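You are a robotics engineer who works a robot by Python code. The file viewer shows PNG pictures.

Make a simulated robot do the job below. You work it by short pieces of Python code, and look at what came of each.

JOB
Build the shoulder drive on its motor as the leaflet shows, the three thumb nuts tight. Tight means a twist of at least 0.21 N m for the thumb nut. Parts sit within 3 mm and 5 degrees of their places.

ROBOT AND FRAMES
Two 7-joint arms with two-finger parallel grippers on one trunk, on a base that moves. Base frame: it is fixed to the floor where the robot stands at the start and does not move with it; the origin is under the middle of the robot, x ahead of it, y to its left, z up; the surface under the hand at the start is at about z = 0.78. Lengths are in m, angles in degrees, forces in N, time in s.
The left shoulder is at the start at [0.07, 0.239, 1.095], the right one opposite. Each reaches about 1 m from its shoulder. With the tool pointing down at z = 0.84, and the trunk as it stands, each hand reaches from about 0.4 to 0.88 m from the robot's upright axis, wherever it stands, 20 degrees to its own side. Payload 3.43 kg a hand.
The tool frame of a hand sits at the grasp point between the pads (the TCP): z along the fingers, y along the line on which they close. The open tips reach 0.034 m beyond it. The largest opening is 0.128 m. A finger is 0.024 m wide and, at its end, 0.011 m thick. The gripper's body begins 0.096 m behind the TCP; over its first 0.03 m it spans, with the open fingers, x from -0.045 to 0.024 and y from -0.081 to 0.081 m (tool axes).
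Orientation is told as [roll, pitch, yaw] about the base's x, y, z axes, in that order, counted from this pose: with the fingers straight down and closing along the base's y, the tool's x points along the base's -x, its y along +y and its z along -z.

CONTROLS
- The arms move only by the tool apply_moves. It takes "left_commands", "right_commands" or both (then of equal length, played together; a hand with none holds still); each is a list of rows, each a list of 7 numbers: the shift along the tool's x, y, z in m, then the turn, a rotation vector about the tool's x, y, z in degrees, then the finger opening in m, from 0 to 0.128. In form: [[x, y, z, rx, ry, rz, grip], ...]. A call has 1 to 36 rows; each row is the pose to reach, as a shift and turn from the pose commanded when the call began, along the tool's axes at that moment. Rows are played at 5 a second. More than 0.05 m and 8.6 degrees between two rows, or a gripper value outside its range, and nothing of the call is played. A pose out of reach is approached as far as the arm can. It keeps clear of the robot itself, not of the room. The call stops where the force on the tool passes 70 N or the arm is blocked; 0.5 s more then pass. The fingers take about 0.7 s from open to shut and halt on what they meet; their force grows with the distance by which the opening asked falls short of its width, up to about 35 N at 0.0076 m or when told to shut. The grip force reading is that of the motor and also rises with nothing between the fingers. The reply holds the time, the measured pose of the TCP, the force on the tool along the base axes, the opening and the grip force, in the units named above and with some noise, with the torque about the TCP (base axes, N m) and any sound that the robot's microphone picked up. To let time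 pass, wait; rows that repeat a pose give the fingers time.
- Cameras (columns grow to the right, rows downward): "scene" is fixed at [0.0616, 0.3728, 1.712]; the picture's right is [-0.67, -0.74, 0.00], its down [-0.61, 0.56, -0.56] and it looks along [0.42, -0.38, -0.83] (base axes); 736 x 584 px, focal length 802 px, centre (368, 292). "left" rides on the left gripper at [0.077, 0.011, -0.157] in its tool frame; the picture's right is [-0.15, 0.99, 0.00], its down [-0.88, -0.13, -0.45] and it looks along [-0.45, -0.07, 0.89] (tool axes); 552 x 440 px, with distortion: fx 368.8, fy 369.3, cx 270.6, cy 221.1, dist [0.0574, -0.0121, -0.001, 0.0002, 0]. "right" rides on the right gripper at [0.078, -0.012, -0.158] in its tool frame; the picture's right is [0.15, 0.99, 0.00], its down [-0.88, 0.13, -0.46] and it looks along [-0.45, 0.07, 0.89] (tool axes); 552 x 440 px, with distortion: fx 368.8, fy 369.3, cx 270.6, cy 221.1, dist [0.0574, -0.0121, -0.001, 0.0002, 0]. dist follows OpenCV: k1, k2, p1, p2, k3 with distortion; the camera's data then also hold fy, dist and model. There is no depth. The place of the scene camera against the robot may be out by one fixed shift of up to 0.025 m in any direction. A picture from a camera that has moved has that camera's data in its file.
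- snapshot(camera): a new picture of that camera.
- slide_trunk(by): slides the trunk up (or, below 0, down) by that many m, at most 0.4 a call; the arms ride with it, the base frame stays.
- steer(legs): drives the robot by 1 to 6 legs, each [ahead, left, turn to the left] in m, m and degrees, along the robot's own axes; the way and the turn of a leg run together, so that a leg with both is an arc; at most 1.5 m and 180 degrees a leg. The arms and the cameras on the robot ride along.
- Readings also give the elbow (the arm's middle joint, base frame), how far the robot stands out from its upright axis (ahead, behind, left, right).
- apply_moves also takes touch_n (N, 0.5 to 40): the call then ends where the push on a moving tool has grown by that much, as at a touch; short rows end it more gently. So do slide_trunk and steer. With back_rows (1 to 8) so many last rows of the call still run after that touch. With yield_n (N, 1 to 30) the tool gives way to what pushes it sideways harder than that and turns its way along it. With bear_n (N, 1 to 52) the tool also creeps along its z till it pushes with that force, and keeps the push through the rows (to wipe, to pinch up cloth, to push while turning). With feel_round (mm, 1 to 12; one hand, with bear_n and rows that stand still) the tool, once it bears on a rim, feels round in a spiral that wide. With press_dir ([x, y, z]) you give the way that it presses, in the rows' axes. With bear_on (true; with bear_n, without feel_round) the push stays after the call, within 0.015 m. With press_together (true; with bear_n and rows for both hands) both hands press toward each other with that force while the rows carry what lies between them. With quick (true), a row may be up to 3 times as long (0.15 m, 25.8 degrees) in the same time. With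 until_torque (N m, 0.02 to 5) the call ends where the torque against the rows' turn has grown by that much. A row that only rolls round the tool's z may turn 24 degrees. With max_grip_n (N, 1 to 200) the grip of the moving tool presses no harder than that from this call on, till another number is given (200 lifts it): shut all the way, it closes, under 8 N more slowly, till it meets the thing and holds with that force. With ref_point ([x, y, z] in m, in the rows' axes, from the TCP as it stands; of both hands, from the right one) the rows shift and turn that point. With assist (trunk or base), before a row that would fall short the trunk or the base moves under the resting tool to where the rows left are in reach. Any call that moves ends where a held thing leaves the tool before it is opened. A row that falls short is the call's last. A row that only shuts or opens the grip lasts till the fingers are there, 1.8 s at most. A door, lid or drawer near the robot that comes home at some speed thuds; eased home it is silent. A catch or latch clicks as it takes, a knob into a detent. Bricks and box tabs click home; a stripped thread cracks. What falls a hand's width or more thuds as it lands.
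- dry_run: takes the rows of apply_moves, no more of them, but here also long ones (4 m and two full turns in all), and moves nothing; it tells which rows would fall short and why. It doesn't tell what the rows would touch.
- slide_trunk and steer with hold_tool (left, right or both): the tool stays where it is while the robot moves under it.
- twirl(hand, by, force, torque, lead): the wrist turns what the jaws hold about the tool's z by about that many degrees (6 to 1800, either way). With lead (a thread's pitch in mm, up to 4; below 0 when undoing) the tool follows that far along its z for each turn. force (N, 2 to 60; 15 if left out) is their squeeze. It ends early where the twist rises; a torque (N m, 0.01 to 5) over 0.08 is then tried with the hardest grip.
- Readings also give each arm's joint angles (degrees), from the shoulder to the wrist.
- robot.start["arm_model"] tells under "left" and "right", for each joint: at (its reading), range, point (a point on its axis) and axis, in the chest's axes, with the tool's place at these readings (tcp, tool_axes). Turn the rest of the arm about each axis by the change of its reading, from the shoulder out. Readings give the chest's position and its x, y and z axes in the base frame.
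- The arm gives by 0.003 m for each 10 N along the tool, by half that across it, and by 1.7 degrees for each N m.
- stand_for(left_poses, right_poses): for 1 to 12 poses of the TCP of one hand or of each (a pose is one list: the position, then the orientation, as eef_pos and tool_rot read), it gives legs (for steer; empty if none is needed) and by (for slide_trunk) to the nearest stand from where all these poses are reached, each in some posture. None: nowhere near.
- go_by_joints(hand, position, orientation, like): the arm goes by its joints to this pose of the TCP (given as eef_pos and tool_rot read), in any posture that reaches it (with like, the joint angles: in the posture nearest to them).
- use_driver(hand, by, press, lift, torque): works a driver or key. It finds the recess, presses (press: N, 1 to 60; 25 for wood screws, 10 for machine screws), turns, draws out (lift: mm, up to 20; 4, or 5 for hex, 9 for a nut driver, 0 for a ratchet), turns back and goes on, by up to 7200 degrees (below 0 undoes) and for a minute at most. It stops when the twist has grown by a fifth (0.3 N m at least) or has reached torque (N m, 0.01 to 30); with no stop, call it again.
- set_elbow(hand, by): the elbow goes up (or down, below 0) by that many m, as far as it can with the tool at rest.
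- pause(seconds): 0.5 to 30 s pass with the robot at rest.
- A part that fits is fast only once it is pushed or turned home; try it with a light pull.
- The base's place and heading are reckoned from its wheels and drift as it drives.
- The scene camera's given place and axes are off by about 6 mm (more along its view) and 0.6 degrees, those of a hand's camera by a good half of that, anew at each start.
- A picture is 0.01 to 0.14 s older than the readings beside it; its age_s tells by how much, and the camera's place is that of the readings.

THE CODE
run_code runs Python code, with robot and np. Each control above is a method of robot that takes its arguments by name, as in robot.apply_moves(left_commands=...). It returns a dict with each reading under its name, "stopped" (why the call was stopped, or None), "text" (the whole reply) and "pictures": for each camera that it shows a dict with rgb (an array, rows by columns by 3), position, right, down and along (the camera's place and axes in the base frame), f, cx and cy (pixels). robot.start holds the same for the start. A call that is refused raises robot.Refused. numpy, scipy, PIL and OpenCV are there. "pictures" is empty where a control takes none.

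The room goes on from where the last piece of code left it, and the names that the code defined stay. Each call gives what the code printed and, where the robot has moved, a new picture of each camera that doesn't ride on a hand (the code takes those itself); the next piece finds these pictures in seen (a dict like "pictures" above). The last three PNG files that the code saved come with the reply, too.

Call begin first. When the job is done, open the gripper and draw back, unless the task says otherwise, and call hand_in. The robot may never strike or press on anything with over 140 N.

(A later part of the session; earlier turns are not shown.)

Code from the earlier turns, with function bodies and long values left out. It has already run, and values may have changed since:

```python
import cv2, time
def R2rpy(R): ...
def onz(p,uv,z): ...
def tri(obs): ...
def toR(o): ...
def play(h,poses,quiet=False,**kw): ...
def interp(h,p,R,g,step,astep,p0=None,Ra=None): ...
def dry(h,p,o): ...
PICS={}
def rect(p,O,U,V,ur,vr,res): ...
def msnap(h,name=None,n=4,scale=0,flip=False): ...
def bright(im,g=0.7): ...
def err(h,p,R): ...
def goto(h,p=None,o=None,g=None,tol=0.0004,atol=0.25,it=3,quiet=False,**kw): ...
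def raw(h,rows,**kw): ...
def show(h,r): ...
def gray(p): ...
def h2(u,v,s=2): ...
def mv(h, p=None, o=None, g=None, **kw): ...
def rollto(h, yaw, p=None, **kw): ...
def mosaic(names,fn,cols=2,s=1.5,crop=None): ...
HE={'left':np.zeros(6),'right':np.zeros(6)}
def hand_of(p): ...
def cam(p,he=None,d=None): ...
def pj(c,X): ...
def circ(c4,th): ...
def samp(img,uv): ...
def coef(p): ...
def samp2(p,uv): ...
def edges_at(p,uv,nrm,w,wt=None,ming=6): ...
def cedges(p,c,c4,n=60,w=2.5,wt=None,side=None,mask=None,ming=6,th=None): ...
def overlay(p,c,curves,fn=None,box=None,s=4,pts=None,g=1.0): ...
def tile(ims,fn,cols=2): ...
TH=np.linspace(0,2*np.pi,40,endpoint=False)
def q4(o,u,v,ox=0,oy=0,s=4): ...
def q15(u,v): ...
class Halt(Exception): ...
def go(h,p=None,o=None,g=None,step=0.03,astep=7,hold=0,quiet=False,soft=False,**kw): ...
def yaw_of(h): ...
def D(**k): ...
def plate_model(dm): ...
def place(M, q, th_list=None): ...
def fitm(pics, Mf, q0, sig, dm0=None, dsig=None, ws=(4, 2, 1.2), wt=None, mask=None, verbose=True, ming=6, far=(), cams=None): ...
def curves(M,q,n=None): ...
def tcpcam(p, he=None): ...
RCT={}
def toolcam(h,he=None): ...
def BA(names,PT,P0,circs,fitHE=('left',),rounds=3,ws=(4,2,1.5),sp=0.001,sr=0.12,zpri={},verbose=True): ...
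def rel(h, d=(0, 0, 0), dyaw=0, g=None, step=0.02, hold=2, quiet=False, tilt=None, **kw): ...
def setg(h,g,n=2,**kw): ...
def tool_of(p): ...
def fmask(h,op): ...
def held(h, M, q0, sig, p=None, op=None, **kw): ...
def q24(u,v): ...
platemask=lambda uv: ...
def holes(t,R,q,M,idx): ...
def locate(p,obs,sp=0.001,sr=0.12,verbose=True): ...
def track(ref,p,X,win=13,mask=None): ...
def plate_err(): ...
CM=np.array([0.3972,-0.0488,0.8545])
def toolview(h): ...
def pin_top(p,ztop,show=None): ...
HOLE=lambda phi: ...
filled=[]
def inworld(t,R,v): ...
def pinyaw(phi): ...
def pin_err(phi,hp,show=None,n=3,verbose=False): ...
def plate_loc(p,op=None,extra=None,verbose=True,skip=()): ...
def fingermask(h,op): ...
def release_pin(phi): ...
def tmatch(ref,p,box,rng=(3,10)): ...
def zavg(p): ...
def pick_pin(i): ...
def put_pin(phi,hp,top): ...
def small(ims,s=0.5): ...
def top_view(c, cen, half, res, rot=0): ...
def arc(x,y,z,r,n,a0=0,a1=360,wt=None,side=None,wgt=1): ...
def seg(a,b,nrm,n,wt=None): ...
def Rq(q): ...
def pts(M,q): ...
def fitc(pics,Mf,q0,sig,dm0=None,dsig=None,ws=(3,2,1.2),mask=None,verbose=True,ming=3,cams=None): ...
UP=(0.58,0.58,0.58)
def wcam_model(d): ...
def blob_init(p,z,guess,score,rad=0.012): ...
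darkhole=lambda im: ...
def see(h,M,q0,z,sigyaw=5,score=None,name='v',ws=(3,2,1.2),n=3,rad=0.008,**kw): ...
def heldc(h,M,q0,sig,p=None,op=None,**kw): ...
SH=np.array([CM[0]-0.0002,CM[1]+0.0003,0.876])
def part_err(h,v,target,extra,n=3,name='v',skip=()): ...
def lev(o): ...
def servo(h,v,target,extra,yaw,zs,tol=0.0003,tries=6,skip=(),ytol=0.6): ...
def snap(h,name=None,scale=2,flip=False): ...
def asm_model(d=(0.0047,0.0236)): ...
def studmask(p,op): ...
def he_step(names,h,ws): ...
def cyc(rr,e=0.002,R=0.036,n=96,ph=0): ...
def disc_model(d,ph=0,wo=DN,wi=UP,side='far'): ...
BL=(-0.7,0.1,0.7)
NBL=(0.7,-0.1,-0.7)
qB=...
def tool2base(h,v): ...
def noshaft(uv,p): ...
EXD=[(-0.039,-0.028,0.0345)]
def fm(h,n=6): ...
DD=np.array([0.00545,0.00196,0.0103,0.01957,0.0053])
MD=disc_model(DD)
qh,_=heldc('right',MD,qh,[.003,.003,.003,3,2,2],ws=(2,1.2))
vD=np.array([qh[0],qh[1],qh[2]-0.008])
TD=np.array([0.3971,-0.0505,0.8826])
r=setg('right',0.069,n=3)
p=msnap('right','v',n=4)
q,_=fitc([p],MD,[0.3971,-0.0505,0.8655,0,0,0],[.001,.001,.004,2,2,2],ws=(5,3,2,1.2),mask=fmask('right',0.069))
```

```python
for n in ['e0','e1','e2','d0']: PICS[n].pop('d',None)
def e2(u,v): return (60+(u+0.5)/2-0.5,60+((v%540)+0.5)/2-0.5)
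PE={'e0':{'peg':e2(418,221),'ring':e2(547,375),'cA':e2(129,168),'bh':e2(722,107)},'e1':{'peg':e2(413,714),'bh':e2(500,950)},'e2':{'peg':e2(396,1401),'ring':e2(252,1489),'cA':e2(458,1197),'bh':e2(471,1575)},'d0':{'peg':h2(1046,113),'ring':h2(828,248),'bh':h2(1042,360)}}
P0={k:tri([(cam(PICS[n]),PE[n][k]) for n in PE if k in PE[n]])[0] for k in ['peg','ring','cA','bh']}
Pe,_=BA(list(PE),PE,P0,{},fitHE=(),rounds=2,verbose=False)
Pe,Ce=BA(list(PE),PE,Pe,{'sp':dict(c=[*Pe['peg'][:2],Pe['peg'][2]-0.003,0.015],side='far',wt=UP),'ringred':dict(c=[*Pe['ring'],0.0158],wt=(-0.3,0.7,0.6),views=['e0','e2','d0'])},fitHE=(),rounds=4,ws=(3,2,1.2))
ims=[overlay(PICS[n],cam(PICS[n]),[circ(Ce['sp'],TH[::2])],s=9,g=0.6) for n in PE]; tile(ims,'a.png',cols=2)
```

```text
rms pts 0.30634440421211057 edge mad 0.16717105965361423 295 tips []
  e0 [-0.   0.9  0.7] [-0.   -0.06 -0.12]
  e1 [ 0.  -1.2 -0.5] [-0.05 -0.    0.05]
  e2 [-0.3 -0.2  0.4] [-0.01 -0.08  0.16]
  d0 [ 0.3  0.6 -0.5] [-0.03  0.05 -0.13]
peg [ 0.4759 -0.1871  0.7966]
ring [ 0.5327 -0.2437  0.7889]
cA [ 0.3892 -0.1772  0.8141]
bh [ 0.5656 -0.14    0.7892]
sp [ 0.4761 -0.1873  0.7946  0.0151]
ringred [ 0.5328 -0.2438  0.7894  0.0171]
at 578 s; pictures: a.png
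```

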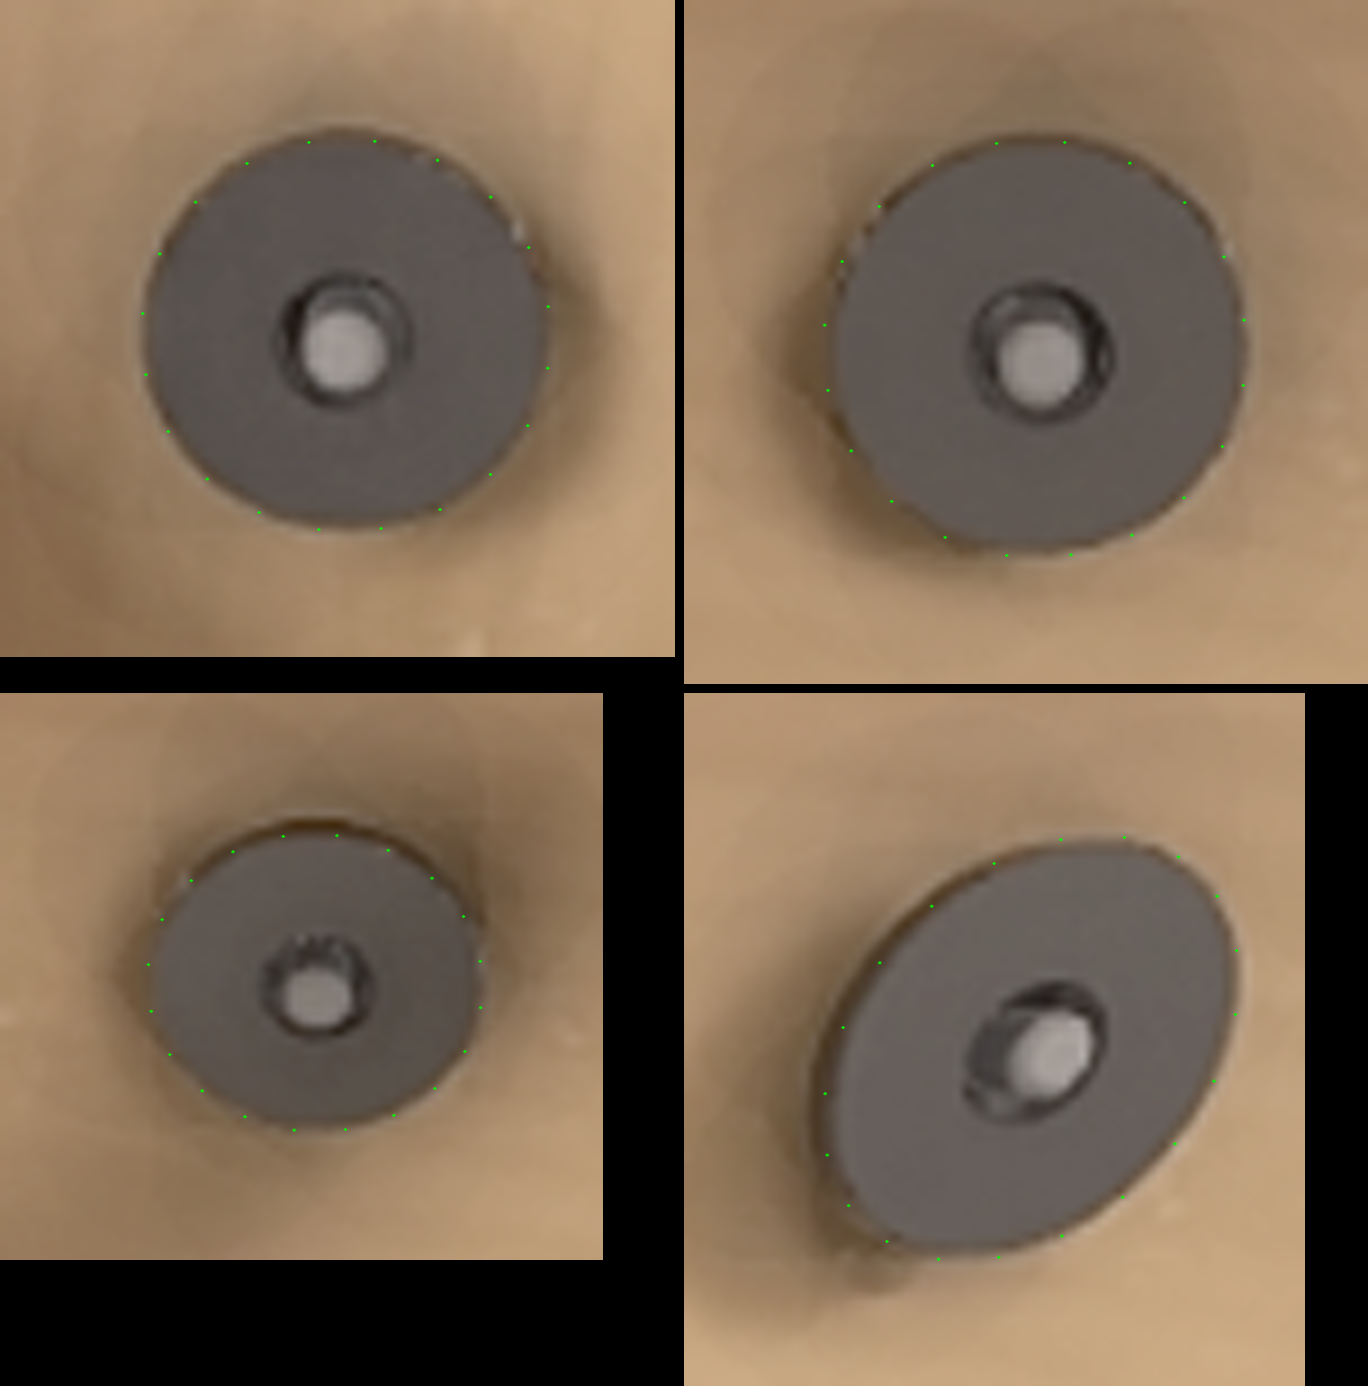

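```python
MS=[arc(0,0,0,0.0150,60,wt=UP,side='far'),arc(0,0,-0.003,0.0150,60,wt=UP,side='near')]
qS=np.array([0.4761,-0.1873,0.7943,0,0,0])
mv('right',[0.476,-0.187,0.90]); rollto('right',-90,[0.476,-0.187,0.87],g=0.042)
for zt in (0.84,0.8235,0.8235):
    qS,t,R=see('right',MS,qS,0.7943,sigyaw=1e-3,ws=(5,3,2,1.2)); d=qS[:3]-t; o=R2rpy(R); print(d*1000,o)
    rel('right',[d[0],d[1],zt-t[2]],tilt=lev(o) if np.hypot(*o[:2])>0.25 else None,step=0.008,quiet=True)
qS,t,R=see('right',MS,qS,0.7943,sigyaw=1e-3); d=qS[:3]-t; print(d*1000,R2rpy(R))
im1=overlay(PICS['v'],cam(PICS['v']),pts(MS,qS),box=(215,140,335,245),s=6,g=0.7)
setg('right',0.0,n=3,max_grip_n=20)
rel('right',[0,0,0.012],step=0.002,hold=0,quiet=True); rel('right',[0,0,0.02],step=0.005)
qh,_=heldc('right',MS,[0,0,d[2],0,0,0],[.003,.003,.0005,1e-3,2,2])
im2=overlay(heldc.p,heldc.c,pts(MS,qh),box=(215,140,335,245),s=6,g=0.7); tile([im1,im2],'a.png')
```

```text
r t 579.0 pos [0.476, -0.185, 0.9013] rot [0.0, -0.3, -0.3] F [0.0, -0.4, -0.5] M [-0.01, 0.04, 0.0] op 0.1002 gf 0.0 | stop: None
 r t 581.8 pos [0.4759, -0.1882, 0.8678] rot [-0.3, 0.1, -89.8] F [-1.0, 0.2, 1.0] M [-0.01, 0.03, 0.06] op 0.0418 gf 0.1 | stop: None
q [ 0.4762 -0.1881  0.7943] [-0.  0. -0.] dm [] mad 0.11 n 62 in 56
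[  0.4093  -0.7325 -74.1855] [ -0.2959  -0.1436 -89.8109]
q [ 0.4752 -0.187   0.7943] [-0.  0. -0.] dm [] mad 0.15 n 61 in 58
[ -0.9967   1.43   -46.7821] [  0.306   -0.1207 -89.776 ]
q [ 0.4764 -0.1888  0.7943] [-0. -0. -0.] dm [] mad 0.14 n 55 in 49
[  0.1512  -0.6474 -29.6967] [ -0.1445   0.2295 -89.8148]
q [ 0.4769 -0.1875  0.7943] [-0. -0. -0.] dm [] mad 0.16 n 55 in 49
[  0.0542  -0.1619 -28.4762] [  0.2192  -0.0527 -89.7255]
 r t 587.2 pos [0.4751, -0.1876, 0.8224] rot [0.1, -0.2, -89.8] F [1.4, -1.1, 2.8] M [-0.03, -0.05, -0.01] op 0.029 gf 17.2 | stop: None
 r t 590.1 pos [0.4771, -0.1891, 0.8541] rot [0.0, -0.2, -89.8] F [-1.0, 1.2, 1.1] M [0.01, 0.0, 0.0] op 0.029 gf 17.6 | stop: None
q [ 0.0003  0.0002 -0.0292] [-0.   -0.68 -0.51] dm [] mad 0.11 n 48 in 44
at 590 s; pictures: scene, a.png
```

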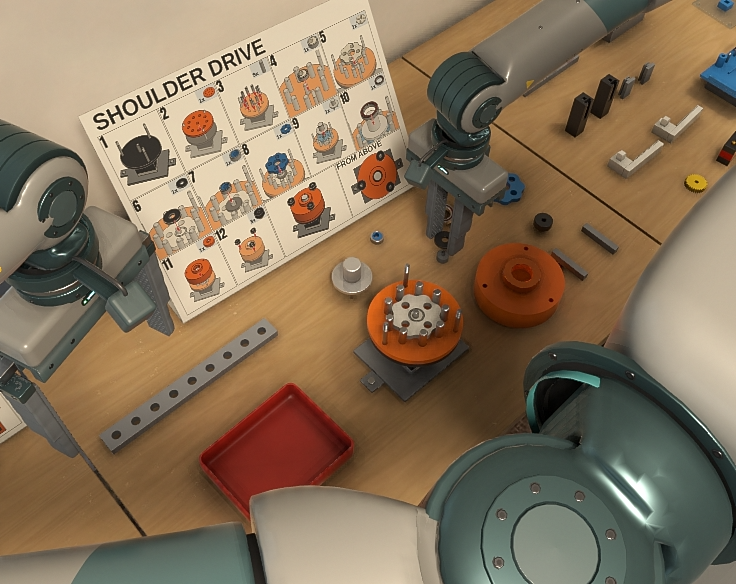

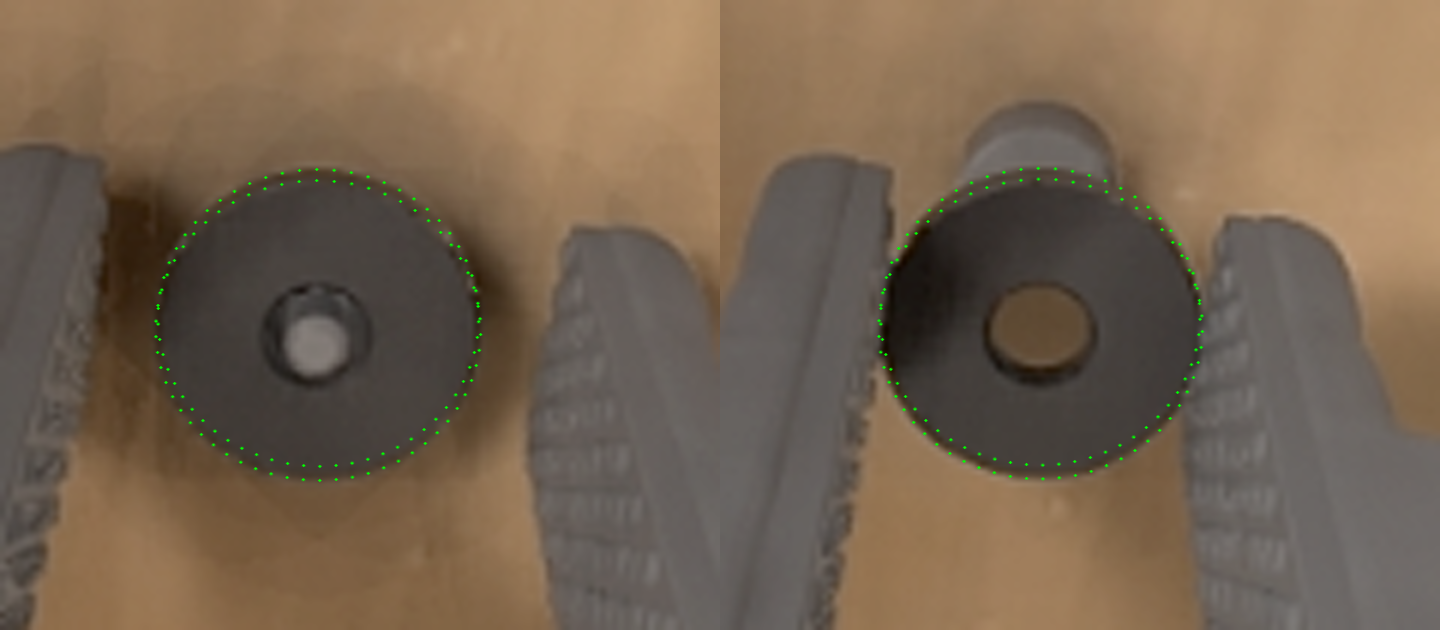

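```python
vS=np.array([0.0003,0.0001,-0.032]); EXS=[(-0.034,-0.027,0.018)]
mv('right',[0.46,-0.16,0.965],step=0.02)
mv('right',[SH[0],SH[1],0.955],step=0.02)
e=servo('right',vS,SH,EXS,-90,[0.026,0.012,0.002],tol=0.0005,tries=5)
r=rel('right',[0,0,-0.014],step=0.001,hold=1,touch_n=4)
e,o=part_err('right',vS,SH,EXS)
p=PICS['v']; overlay(p,cam(p),[circ([*SH,0.0039],TH[::3])],'a.png',box=(200,110,350,260),s=6,g=0.7)
```

```text
r t 591.8 pos [0.4596, -0.1585, 0.9666] rot [0.0, -0.1, -89.8] F [-0.2, 0.0, 0.6] M [0.01, -0.01, 0.02] op 0.029 gf 17.1 | stop: None
 r t 594.2 pos [0.3949, -0.049, 0.9549] rot [0.0, -0.2, -89.8] F [0.7, -0.3, -0.7] M [-0.01, -0.02, 0.0] op 0.029 gf 17.1 | stop: None
  err [-0.43 -0.71 45.14] [ -0.09  -0.11 -89.83] 78 F [0.7, -0.3, -0.7]
  err [ 0.51 -0.87 25.9 ] [ -0.04  -0.05 -89.86] 73 F [-0.5, -0.6, 0.3]
  err [ 0.17  0.13 11.3 ] [ -0.05  -0.12 -89.78] 71 F [-0.5, -0.4, 0.0]
  err [-0.83  0.67  2.41] [  0.01  -0.05 -89.77] 67 F [-0.2, -0.9, 0.3]
  err [0.32 0.38 2.31] [  0.03  -0.16 -89.7 ] 66 F [0.7, -0.9, 0.1]
 r t 601.7 pos [0.3969, -0.0473, 0.9014] rot [0.0, -0.2, -89.7] F [0.5, 0.1, 0.9] M [-0.03, 0.03, 0.0] op 0.0291 gf 20.1 | stop: stopped in row 15 (right hand): the force on the tool changed by as much as was asked; the commanded pose now lies on the row's line, as far along as the tool got
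  err [-0.13 -0.06 -9.08] [ -0.1   -0.09 -89.75] 63 F [0.5, 0.1, 0.9]
at 602 s; pictures: scene, a.png
```

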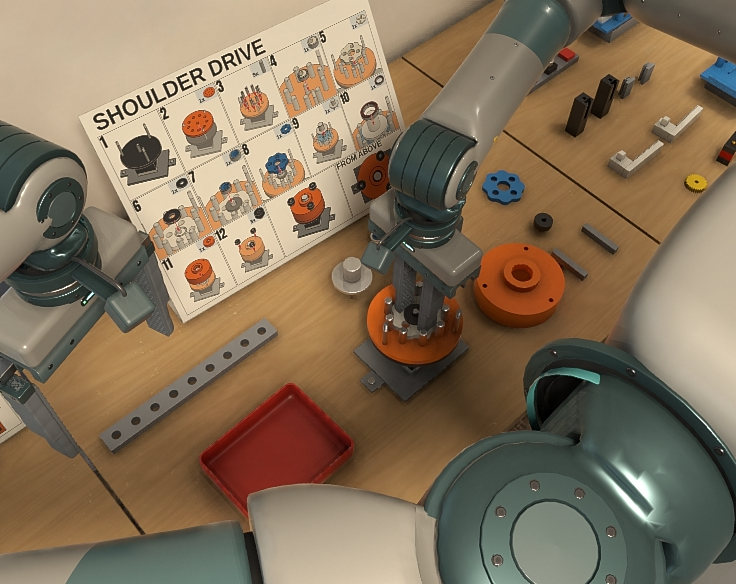

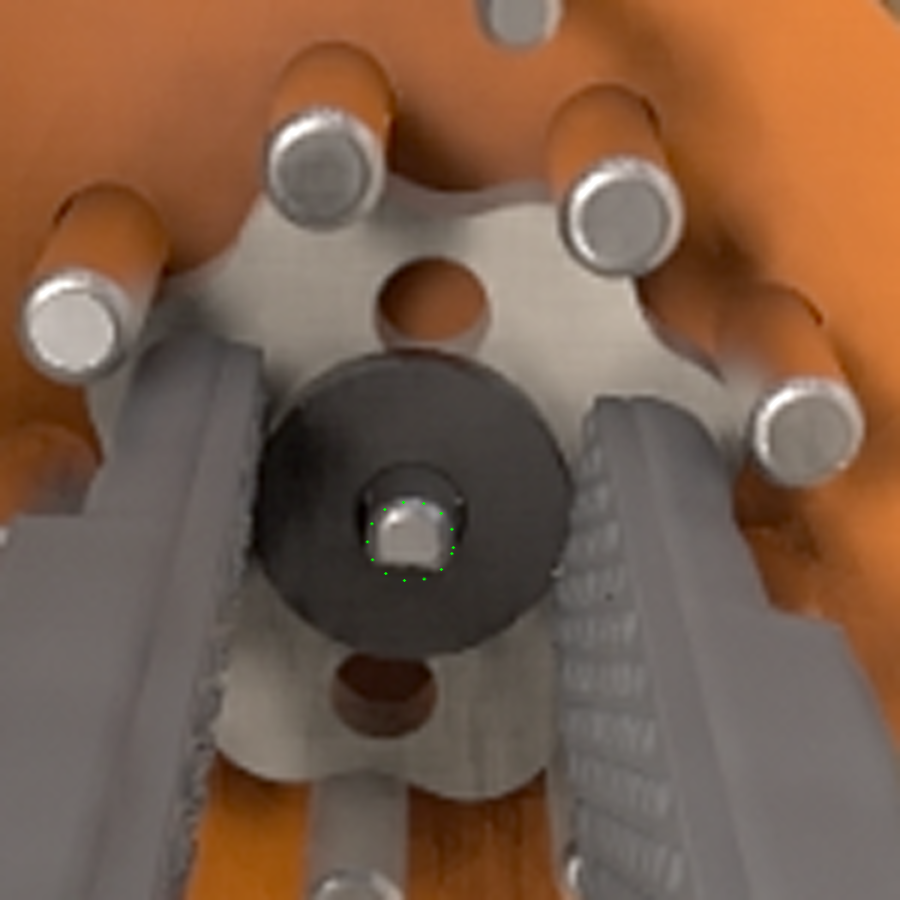

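```python
rel('right',[0,0,0.0006],quiet=True)
setg('right',0.0328)
rel('right',[0,0,0.024],step=0.003,hold=0); rel('right',[0,0,0.035],step=0.012)
setg('right',0.10)
p=msnap('right','v',n=4); plate_loc(p)
q,_=fitc([p],[arc(0,0,0,0.015,60,wt=UP)],[SH[0],SH[1],0.868,0,0,0],[.001,.001,.002,1e-3,1,1],ws=(3,2,1.2))
im1=overlay(p,cam(p),[circ([*q[:3],0.015],TH)]+[circ([*HOLE(f)[:2],0.8815,0.0049],TH[::4]) for f in filled],box=(190,70,360,230),s=5)
mv('right',[0.50,-0.12,0.96]); rollto('right',-90,[0.5656,-0.14,0.90],g=0.05); mv('right',[0.5656,-0.14,0.845]); p=msnap('right','f0',n=5)
im2=top_view(cam(p),[0.5656,-0.14,0.789],0.015,0.00004); tile([im1,im2],'a.png')
```

```text
r t 603.5 pos [0.396, -0.0467, 0.9005] rot [0.0, -0.3, -89.7] F [0.4, -0.8, 0.6] M [-0.02, 0.02, -0.02] op 0.033 gf 0.0 | stop: None
 r t 605.6 pos [0.3951, -0.0475, 0.9255] rot [0.0, -0.3, -89.7] F [-1.0, -0.9, 0.3] M [0.0, 0.0, 0.01] op 0.033 gf 0.0 | stop: None
 r t 606.7 pos [0.3925, -0.0486, 0.9589] rot [0.0, -0.3, -89.7] F [0.3, 0.3, 1.0] M [0.0, 0.01, 0.01] op 0.033 gf 0.0 | stop: None
 r t 607.7 pos [0.3928, -0.0482, 0.9587] rot [0.1, -0.2, -89.7] F [0.0, 0.6, 0.5] M [-0.01, 0.02, -0.03] op 0.1001 gf 0.1 | stop: None
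q [ 0.3948 -0.0475  0.8589] [89.98 -0.14 -0.1 ] dm [] mad 0.07 n 107 in 106
q [ 0.397  -0.0479  0.8698] [ 0.   -2.29 -0.39] dm [] mad 0.10 n 52 in 51
 r t 609.4 pos [0.5037, -0.121, 0.9586] rot [0.1, -0.1, -89.7] F [0.6, -0.1, -1.1] M [0.0, 0.0, 0.01] op 0.1001 gf 0.2 | stop: None
 r t 611.1 pos [0.5652, -0.139, 0.9006] rot [-0.2, -0.1, -90.0] F [0.2, 0.2, 0.8] M [-0.05, -0.03, 0.01] op 0.0603 gf 0.3 | stop: None
 r t 612.1 pos [0.5649, -0.1382, 0.8455] rot [-0.3, -0.1, -90.0] F [-0.1, 0.7, -0.5] M [-0.03, -0.01, 0.01] op 0.05 gf 0.0 | stop: None
at 612 s; pictures: scene, a.png
```

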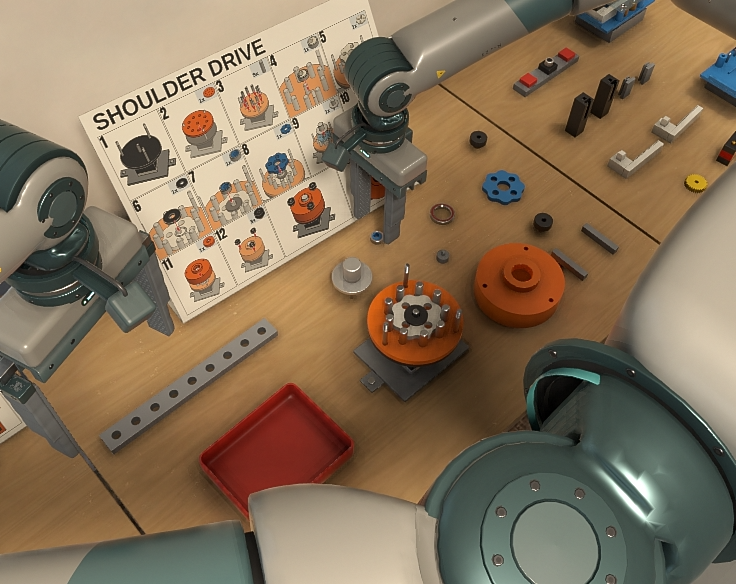

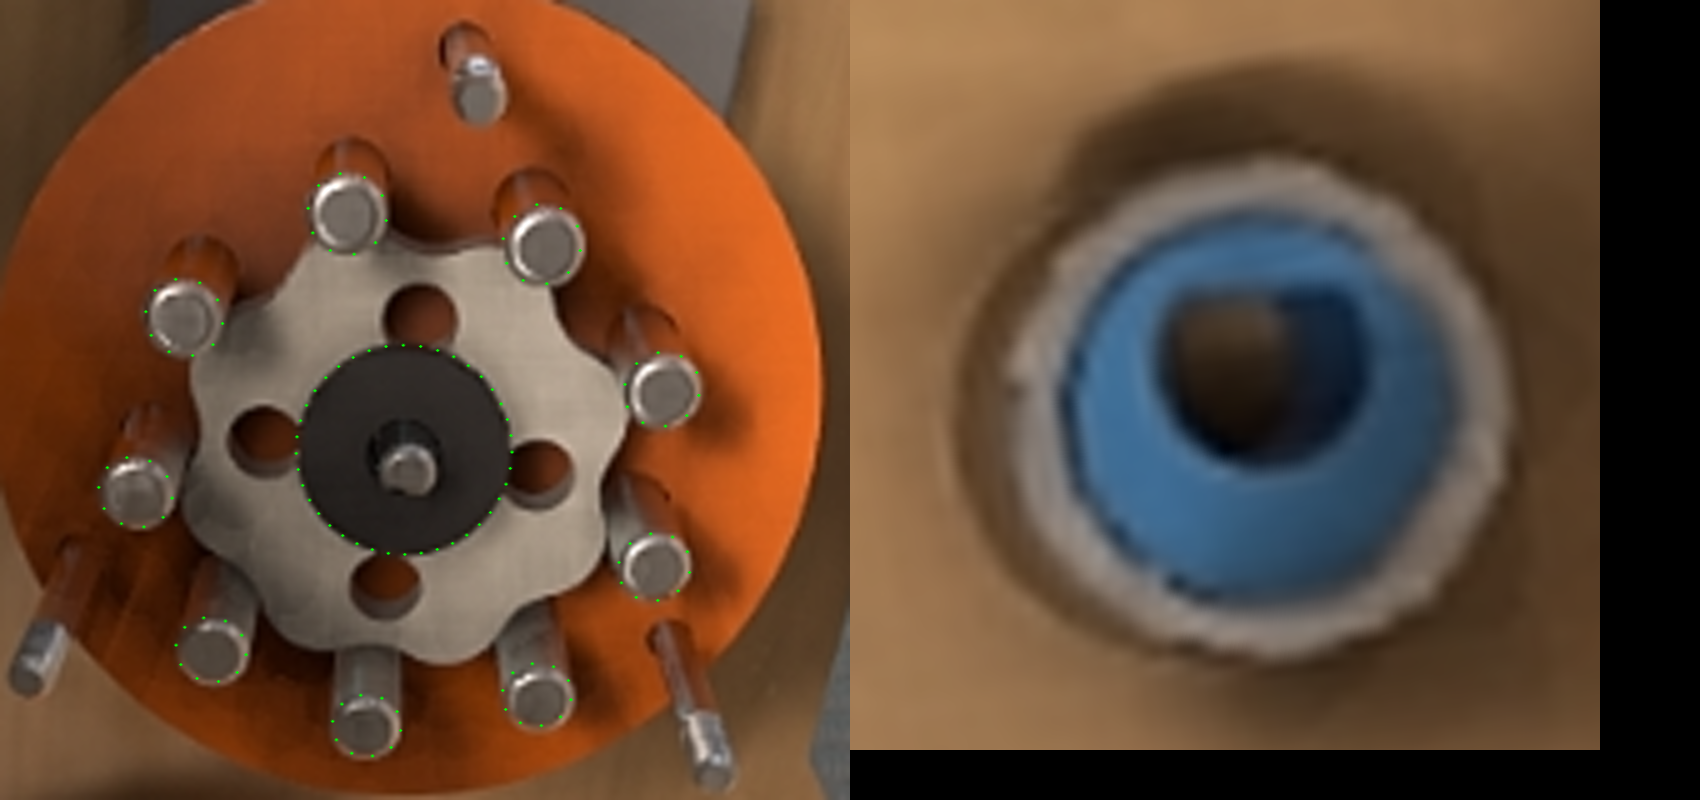

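```python
def bcam_model(d):
    e,ri,rh,fl=d
    return [arc(-e,0,0,ri,48,wt=NBL),arc(0,0,0,rh,26,60,300,wt=(0,0.6,0.8)),seg([fl,-0.0021,0],[fl,0.0021,0],[1,0,0],9,wt=(0,0.6,0.8))]
q,dBc=fitc([PICS['f0']],bcam_model,[0.5656+0.0006,-0.14-0.0016,0.789,0,0,0],[.003,.003,1e-6,10,1e-3,1e-3],[.002,.0076,.0042,.0030],[.001]*4,ws=(2,1.5,1.2))
MB=bcam_model(dBc); qBc=q
def bluecen(p,z,guess):
    im=np.asarray(p['rgb']).astype(float); s=im[...,2]-im[...,0]; c=cam(p); u=pj(c,[guess[0],guess[1],z])[0]; x0,y0=int(u[0]),int(u[1])
    m=(s[y0-25:y0+26,x0-25:x0+26]>12).astype(np.uint8); cs,_=cv2.findContours(m,cv2.RETR_EXTERNAL,cv2.CHAIN_APPROX_NONE); (cx,cy),r=cv2.minEnclosingCircle(max(cs,key=len))
    return onz(c,(x0-25+cx,y0-25+cy),z)
def seeB(z=0.789):
    global qBc
    p=msnap('right','v',n=3); p['d']=np.r_[0,0,zavg(p)-tool_of(p)[0][2],0,0,0]; cen=bluecen(p,z,qBc)
    qBc,_=fitc([p],MB,[cen[0]+0.0019,cen[1],z,qBc[3],0,0],[.002,.002,1e-6,5,1e-3,1e-3],ws=(2,1.5,1.2)); t,R=tool_of(p)
    d=qBc[:3]+Rq(qBc)@[-dBc[0],0,0]-t; o=R2rpy(R); print(d*1000,o); return d,o,t
rollto('right',0,[0.5645,-0.141,0.845],g=0.032)
for zt in (0.826,0.826):
    d,o,t=seeB(); rel('right',[d[0],d[1],zt-t[2]],tilt=lev(o) if np.hypot(*o[:2])>0.25 else None,step=0.006,quiet=True)
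r=rel('right',[0,0,-0.016],step=0.001,hold=0,touch_n=3)
d,o,t=seeB(0.788)
qh,_=heldc('right',MB,[0.0019,0,-0.026,0,0,0]+np.r_[d[0],d[1],0,0,0,0],[.003,.003,1e-6,10,1e-3,1e-3],ws=(2,1.5,1.2))
overlay(heldc.p,heldc.c,pts(MB,qh),'a.png',box=(225,150,325,235),s=9,g=0.7)
```

```text
q [ 0.5662 -0.1415  0.789 ] [-2.69  0.   -0.  ] dm [1.91 7.44 4.31 2.96] mad 0.07 n 83 in 83
 r t 615.0 pos [0.5648, -0.1419, 0.8444] rot [0.0, 0.0, 0.1] F [0.3, -1.0, 0.6] M [-0.01, -0.01, 0.03] op 0.0322 gf 0.0 | stop: None
q [ 0.5664 -0.1394  0.789 ] [ 0.14 -0.   -0.  ] dm [] mad 0.12 n 83 in 83
[ -1.1344   0.4641 -56.2409] [ 0.1189 -0.0168  0.0295]
q [ 0.565  -0.1399  0.789 ] [ 0.47 -0.   -0.  ] dm [] mad 0.14 n 83 in 77
[ -0.3089   0.5926 -38.1997] [ 0.0079  0.1002 -0.0015]
 r t 620.4 pos [0.5633, -0.1421, 0.8138] rot [-0.1, 0.0, 0.0] F [-0.1, 0.5, 0.0] M [-0.01, -0.01, 0.0] op 0.0322 gf 0.2 | stop: stopped in row 15 (right hand): the force on the tool changed by as much as was asked; the commanded pose now lies on the row's line, as far along as the tool got
q [ 0.5658 -0.1407  0.788 ] [-0.39  0.   -0.  ] dm [] mad 0.15 n 83 in 79
[  0.275   0.118 -26.243] [0.0592 0.1179 0.0601]
q [ 0.0021  0.0001 -0.026 ] [-0.33  0.   -0.  ] dm [] mad 0.14 n 83 in 80
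at 620 s; pictures: scene, a.png
```

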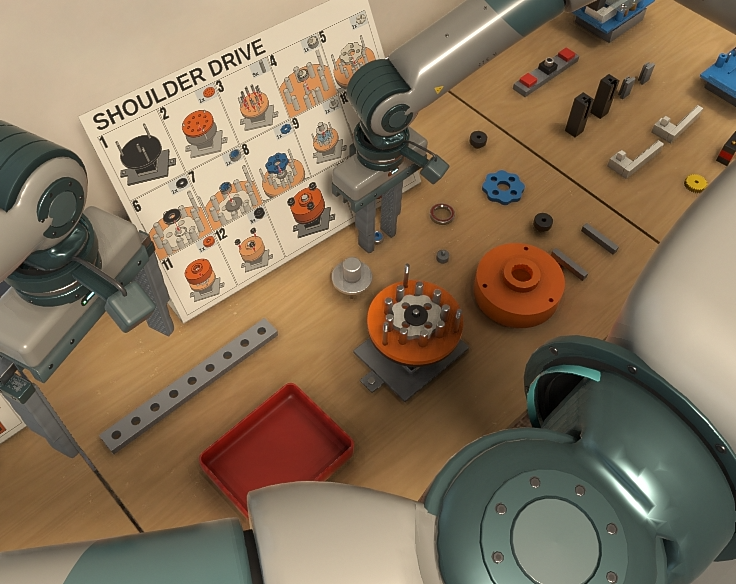

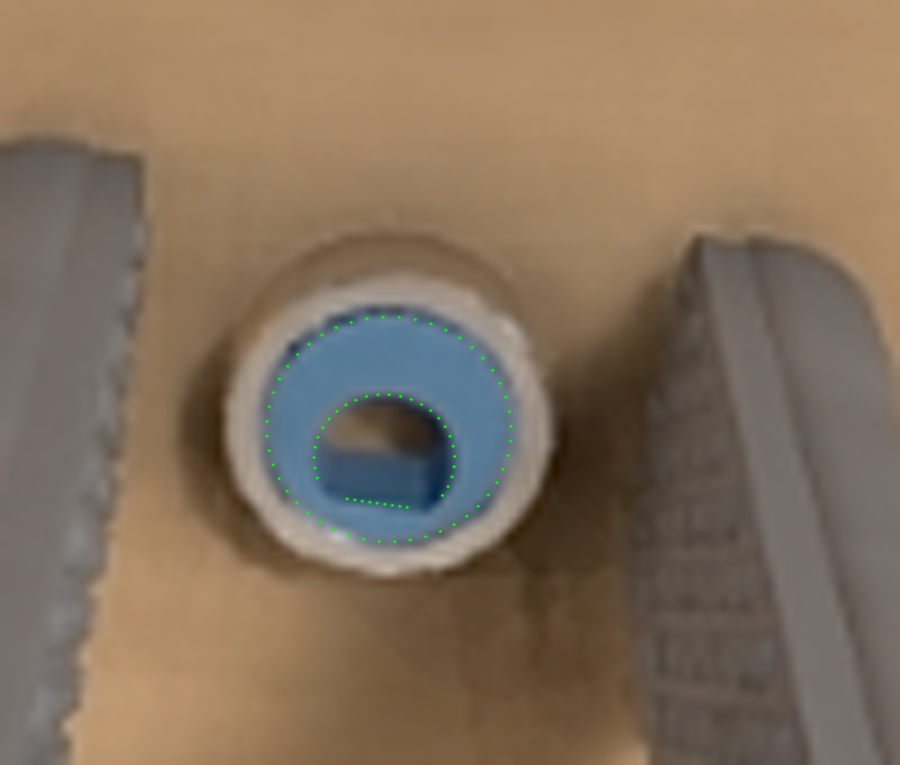

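```python
setg('right',0.0,n=3,max_grip_n=30)
rel('right',[0,0,0.03],step=0.005)
qh,_=heldc('right',MB,qh,[.002,.002,1e-6,5,1e-3,1e-3],ws=(2,1.5,1.2))
mv('right',[0.53,-0.13,0.965],step=0.02)
rollto('right',-90,[SH[0],SH[1]+0.002,0.955],step=0.02)
qh2,_=heldc('right',MB,qh,[.002,.002,1e-6,5,1e-3,1e-3],ws=(2,1.5,1.2))
im1=top_view(dict(heldc.c,rgb=bright(heldc.p['rgb'],0.7)),[0,0,-0.026],0.013,0.00004)
vB=np.array([(qh[0]+qh2[0])/2,(qh[1]+qh2[1])/2,-0.034]); EXW=[(-0.035,-0.025,0.013)]
e=servo('right',vB,SH,EXW,-89.5,[0.028,0.011,0.0015],tol=0.0003,tries=8)
p=PICS['v']; im2=overlay(p,cam(p),[circ([*SH,0.0039],TH[::3])],box=(235,150,315,230),s=9,g=0.7); tile([im1,im2],'a.png')
```

```text
r t 621.6 pos [0.5632, -0.142, 0.814] rot [0.1, -0.1, 0.0] F [0.0, 0.4, -0.8] M [0.01, 0.0, 0.02] op 0.0189 gf 27.8 | stop: None
 r t 623.4 pos [0.5631, -0.1421, 0.8451] rot [0.1, -0.1, 0.0] F [0.1, 0.5, -0.1] M [-0.02, -0.01, -0.01] op 0.0189 gf 27.6 | stop: None
q [ 0.0016  0.     -0.026 ] [ 1.01  0.   -0.  ] dm [] mad 0.18 n 79 in 69
 r t 625.2 pos [0.5295, -0.1295, 0.9635] rot [0.1, -0.1, 0.0] F [-0.6, 0.0, 0.0] M [0.0, -0.02, -0.06] op 0.0189 gf 27.6 | stop: None
 r t 628.2 pos [0.3978, -0.0462, 0.9542] rot [-0.1, -0.2, -89.8] F [0.4, -0.5, 0.4] M [0.0, 0.02, 0.01] op 0.0189 gf 28.2 | stop: None
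q [ 0.0015  0.0001 -0.026 ] [-1.08  0.   -0.  ] dm [] mad 0.19 n 62 in 54
  err [ 2.47  0.31 43.07] [ -0.07  -0.19 -89.79] 70 F [0.4, -0.5, 0.4]
  err [-0.34 -0.78 27.9 ] [ -0.1   -0.06 -89.88] 81 F [0.3, 0.4, -1.0]
  err [-0.66  0.46 10.92] [ -0.02  -0.1  -89.79] 70 F [-0.4, 0.6, -0.9]
  err [ 0.72 -0.48  2.14] [ -0.13  -0.02 -89.75] 79 F [1.0, 1.0, 0.2]
  err [0.22 0.55 1.29] [ -0.09  -0.16 -89.73] 64 F [-0.3, -0.8, -0.5]
  err [-0.22 -0.08  1.52] [ -0.06  -0.14 -89.8 ] 64 F [0.3, 0.5, -0.3]
at 633 s; pictures: scene, a.png
```

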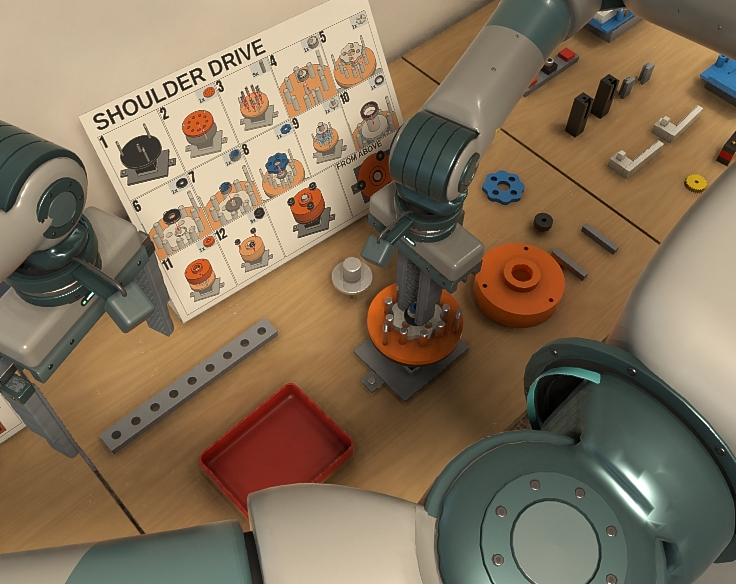

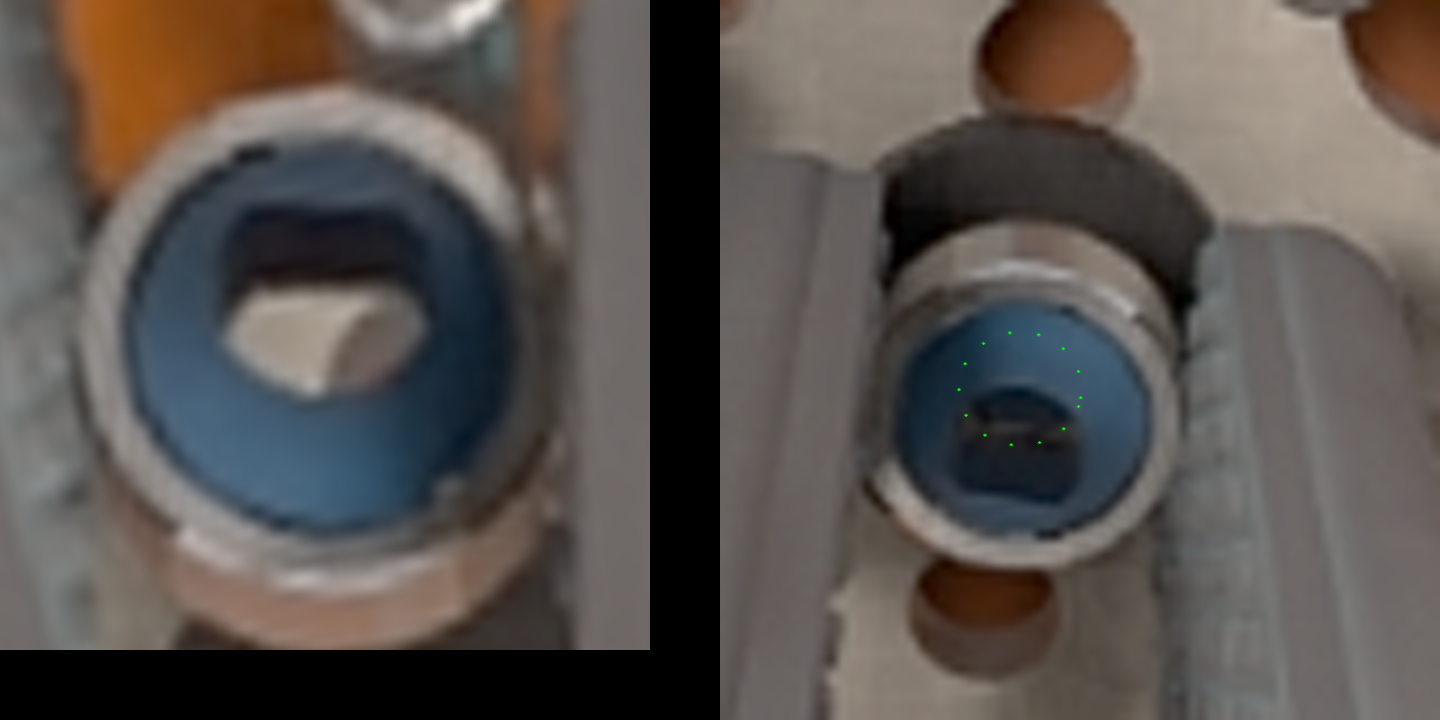

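```python
r=rel('right',[0.0001,0,-0.0125],step=0.001,hold=1,touch_n=6)
e,o=part_err('right',vB,SH,EXW)
p=PICS['v']; overlay(p,cam(p),[circ([*SH,0.0039],TH[::3])],'a.png',box=(235,150,315,230),s=9,g=0.7)
```

```text
r t 635.7 pos [0.3955, -0.046, 0.9043] rot [-0.2, -0.2, -89.8] F [-0.3, -0.4, 0.1] M [-0.02, 0.02, 0.0] op 0.0189 gf 27.6 | stop: stopped in row 13 (right hand): the force on the tool changed by as much as was asked; the commanded pose now lies on the row's line, as far along as the tool got
  err [ 0.63 -0.17 -7.12] [ -0.15  -0.14 -89.8 ] 64 F [-0.3, -0.4, 0.1]
at 636 s; pictures: scene, a.png
```

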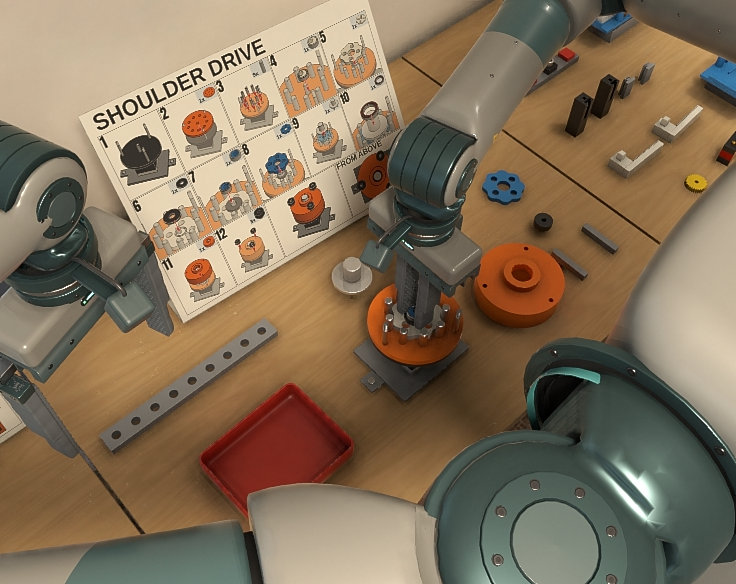

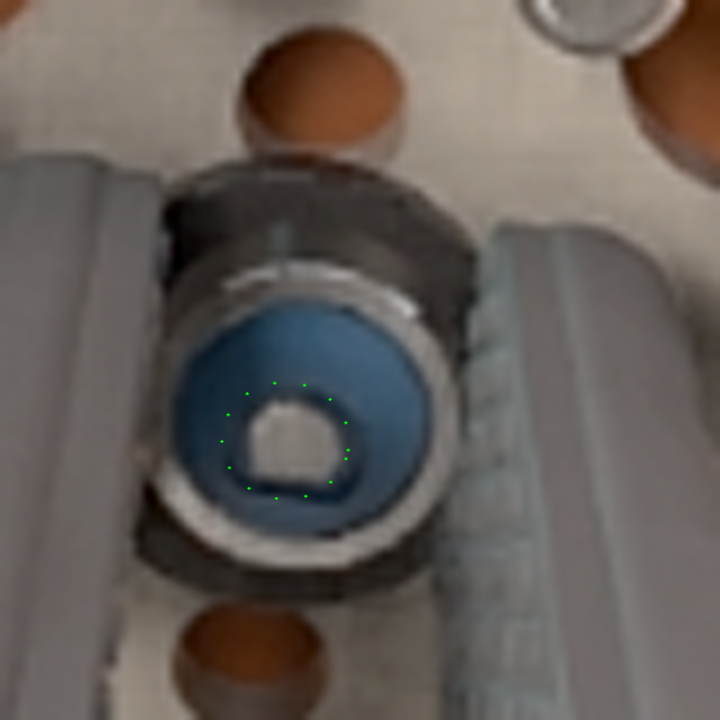

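```python
setg('right',0.026)
rel('right',[0,0,0.02],step=0.004,hold=0); rel('right',[0,0,0.02],step=0.01,g=0.026); setg('right',0.10)
msnap('right','b0',n=4); rollto('right',-20,[CM[0]+0.005,CM[1],0.945]); msnap('right','b1',n=4); rollto('right',50,[CM[0],CM[1]+0.005,0.945]); msnap('right','b2',n=4)
BN=['b0','b1','b2']
for n in BN: plate_loc(PICS[n],op=0.10)
qb,_=fitc([PICS[n] for n in BN],[arc(0,0,0,0.00744,48,wt=NBL)],[SH[0],SH[1]+0.0019,0.8765,0,0,0],[.001,.001,.002,1e-3,1e-3,1e-3],ws=(2,1.5,1.2))
qw,_=fitc([PICS[n] for n in BN],[MD[0]]+MD[2:],[0.3971,-0.0505,0.865,0.7,0,0],[.001,.001,.002,2,1e-3,1e-3],ws=(2,1.2))
tile([overlay(PICS[n],cam(PICS[n]),[circ([*qb[:3],0.010],TH[::2])],box=(200,90,350,230),s=4) for n in BN],'a.png',cols=3)
```

```text
r t 636.5 pos [0.395, -0.0458, 0.9042] rot [0.2, 0.0, -89.8] F [0.5, 0.0, 1.7] M [0.0, -0.06, -0.01] op 0.0258 gf 0.1 | stop: None
 r t 638.1 pos [0.3958, -0.0455, 0.9249] rot [0.1, 0.0, -89.8] F [0.5, -0.3, -0.2] M [0.03, -0.03, -0.03] op 0.0259 gf 0.0 | stop: None
 r t 639.1 pos [0.396, -0.0466, 0.9444] rot [0.1, 0.0, -89.7] F [0.6, -0.4, -0.2] M [-0.03, 0.0, -0.04] op 0.0259 gf 0.1 | stop: None
 r t 640.4 pos [0.3959, -0.0461, 0.9443] rot [0.0, -0.1, -89.7] F [-0.6, 0.4, 0.0] M [-0.03, 0.01, 0.0] op 0.1 gf 0.1 | stop: None
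 r t 642.7 pos [0.4027, -0.0482, 0.9455] rot [-0.1, -0.1, -19.8] F [-0.1, -1.0, 0.0] M [-0.03, 0.0, -0.01] op 0.1 gf 0.0 | stop: None
 r t 644.9 pos [0.3969, -0.0454, 0.944] rot [0.0, -0.1, 50.2] F [0.9, -0.4, 1.1] M [-0.03, -0.02, -0.02] op 0.1 gf 0.0 | stop: None
q [ 0.3956 -0.0479  0.8589] [90.   -0.11 -0.01] dm [] mad 0.07 n 96 in 96
q [ 0.3944 -0.0471  0.8593] [89.89 -0.25 -0.27] dm [] mad 0.08 n 117 in 114
q [ 0.3931 -0.0485  0.8586] [90.04  0.22 -0.01] dm [] mad 0.08 n 140 in 128
q [ 0.3976 -0.0466  0.8774] [ 0. -0. -0.] dm [] mad 0.10 n 143 in 138
q [ 0.3971 -0.0504  0.8654] [1.49 0.   0.  ] dm [] mad 0.11 n 358 in 344
at 645 s; pictures: scene, a.png
```

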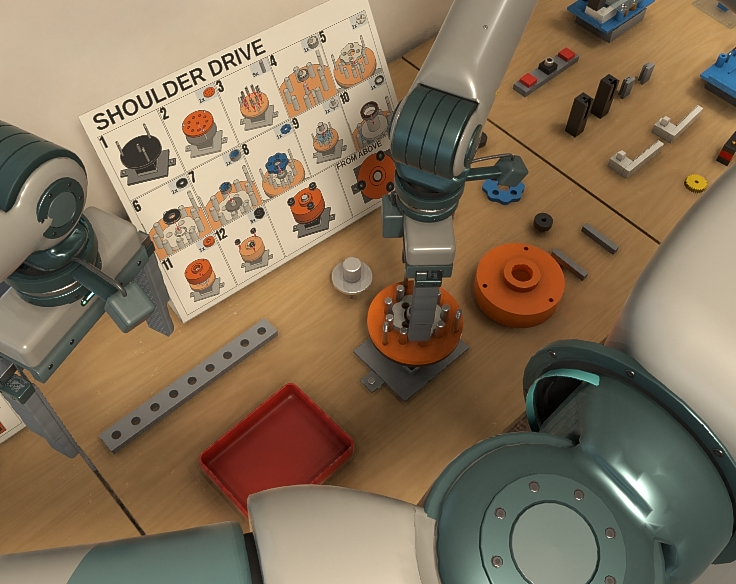

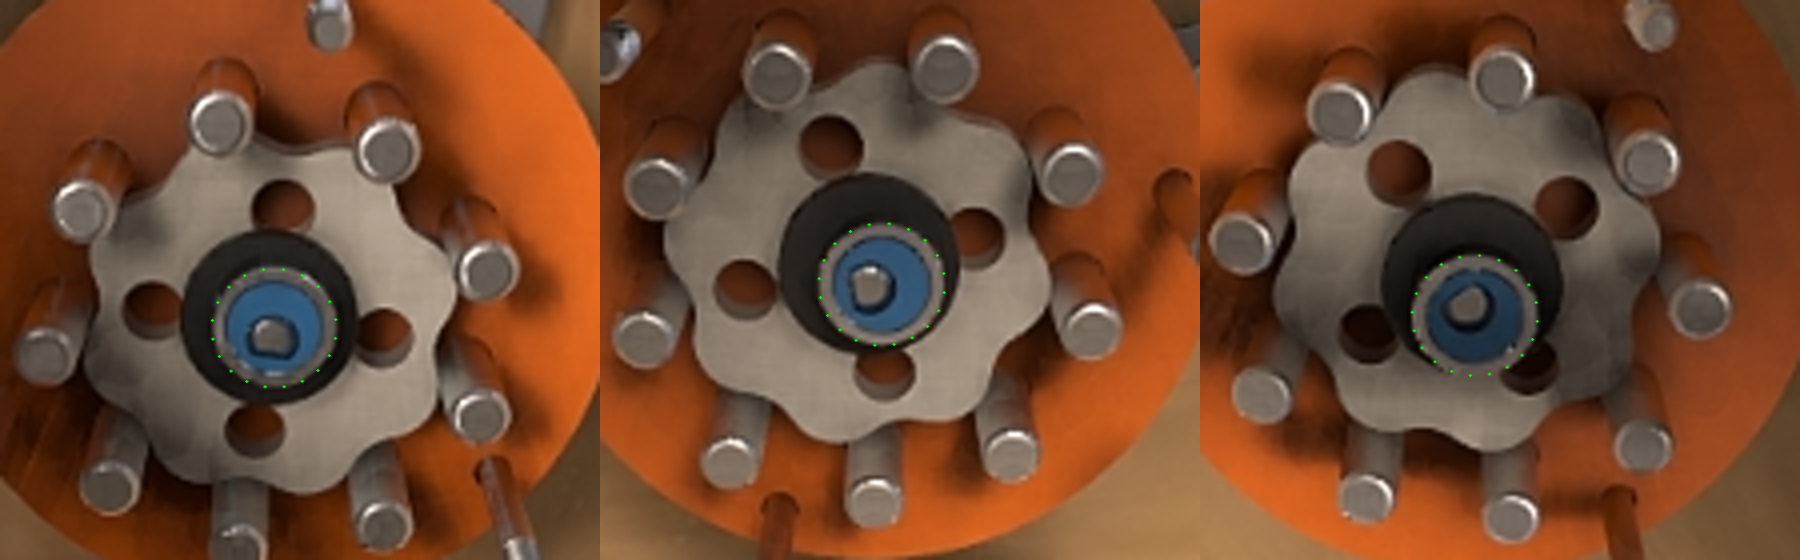

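```python
MBD=disc_model(DD,22.5,NBL,BL)
mv('right',[0.42,-0.10,0.965]); rollto('right',-19.85,[0.5076,-0.3516,0.90],g=0.076)
for zt in (0.85,0.825):
    qB,t,R=see('right',MBD,qB,0.7885,ws=(5,3,2,1.2)); d=qB[:3]-t; o=R2rpy(R); print(d*1000,o)
    rel('right',[d[0],d[1],zt-t[2]],dyaw=qB[3]-112.5-o[2],tilt=lev(o),step=0.01,quiet=True)
qh=np.array([0,0,-0.037,112.5,0,0])
for k in range(5):
    qh,_=heldc('right',MBD,qh,[.003,.003,.003,3,.2,.2],ws=(5,3,2,1.2))
    d=tool2base('right',[qh[0],qh[1],0])*(1 if k==0 else 0.7); dz=qh[2]+0.0298
    if abs(dz)<0.0005 and abs(qh[1])<0.0007 and abs(qh[0])<0.001: break
    rel('right',[d[0],d[1],dz],quiet=True); qh[2]=-0.0298
setg('right',0.0,n=3,max_grip_n=30)
qh,_=heldc('right',MBD,qh,[.003,.003,.003,3,2,2],ws=(4,3,2,1.2))
rel('right',[0,0,0.025],step=0.004)
qh,_=heldc('right',MBD,qh,[.003,.003,.003,3,2,2],ws=(4,3,2,1.2))
overlay(heldc.p,heldc.c,pts(MBD,qh),'a.png',box=(160,100,390,290),s=4)
```

```text
r t 646.3 pos [0.4204, -0.0984, 0.9635] rot [0.1, -0.2, 50.0] F [0.0, -0.3, -0.6] M [0.0, -0.01, -0.01] op 0.1 gf 0.0 | stop: None
 r t 649.0 pos [0.5045, -0.3528, 0.9022] rot [-0.1, 0.0, -19.9] F [0.6, -0.7, 0.0] M [0.01, 0.03, 0.0] op 0.0756 gf 0.0 | stop: None
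q [ 0.5073 -0.3509  0.7885] [92.67 -0.    0.  ] dm [] mad 0.12 n 153 in 152
[   2.7506   -0.2432 -113.9219] [ -0.1145  -0.0243 -19.9015]
q [ 0.5087 -0.3518  0.7885] [92.66 -0.   -0.  ] dm [] mad 0.08 n 153 in 153
[ -1.3214  -0.207  -60.2316] [ -0.2401  -0.0568 -19.8425]
q [-0.0002  0.0005 -0.0363] [112.46  -0.17  -0.03] dm [] mad 0.06 n 153 in 153
q [ 0.0001 -0.0004 -0.0301] [112.53  -0.3   -0.01] dm [] mad 0.05 n 153 in 153
 r t 654.7 pos [0.5078, -0.3512, 0.8181] rot [0.3, 0.0, -19.9] F [0.0, 0.1, 0.5] M [0.01, 0.01, 0.04] op 0.0601 gf 27.5 | stop: None
q [ 0.0003  0.0001 -0.0303] [112.46  -0.19  -0.17] dm [] mad 0.07 n 134 in 133
 r t 656.6 pos [0.5067, -0.3533, 0.8441] rot [0.3, 0.0, -19.9] F [0.7, -1.2, -1.0] M [0.03, -0.02, 0.0] op 0.0601 gf 27.8 | stop: None
q [ 0.0003  0.0001 -0.0305] [112.47  -0.39  -0.31] dm [] mad 0.08 n 127 in 126
at 657 s; pictures: scene, a.png
```

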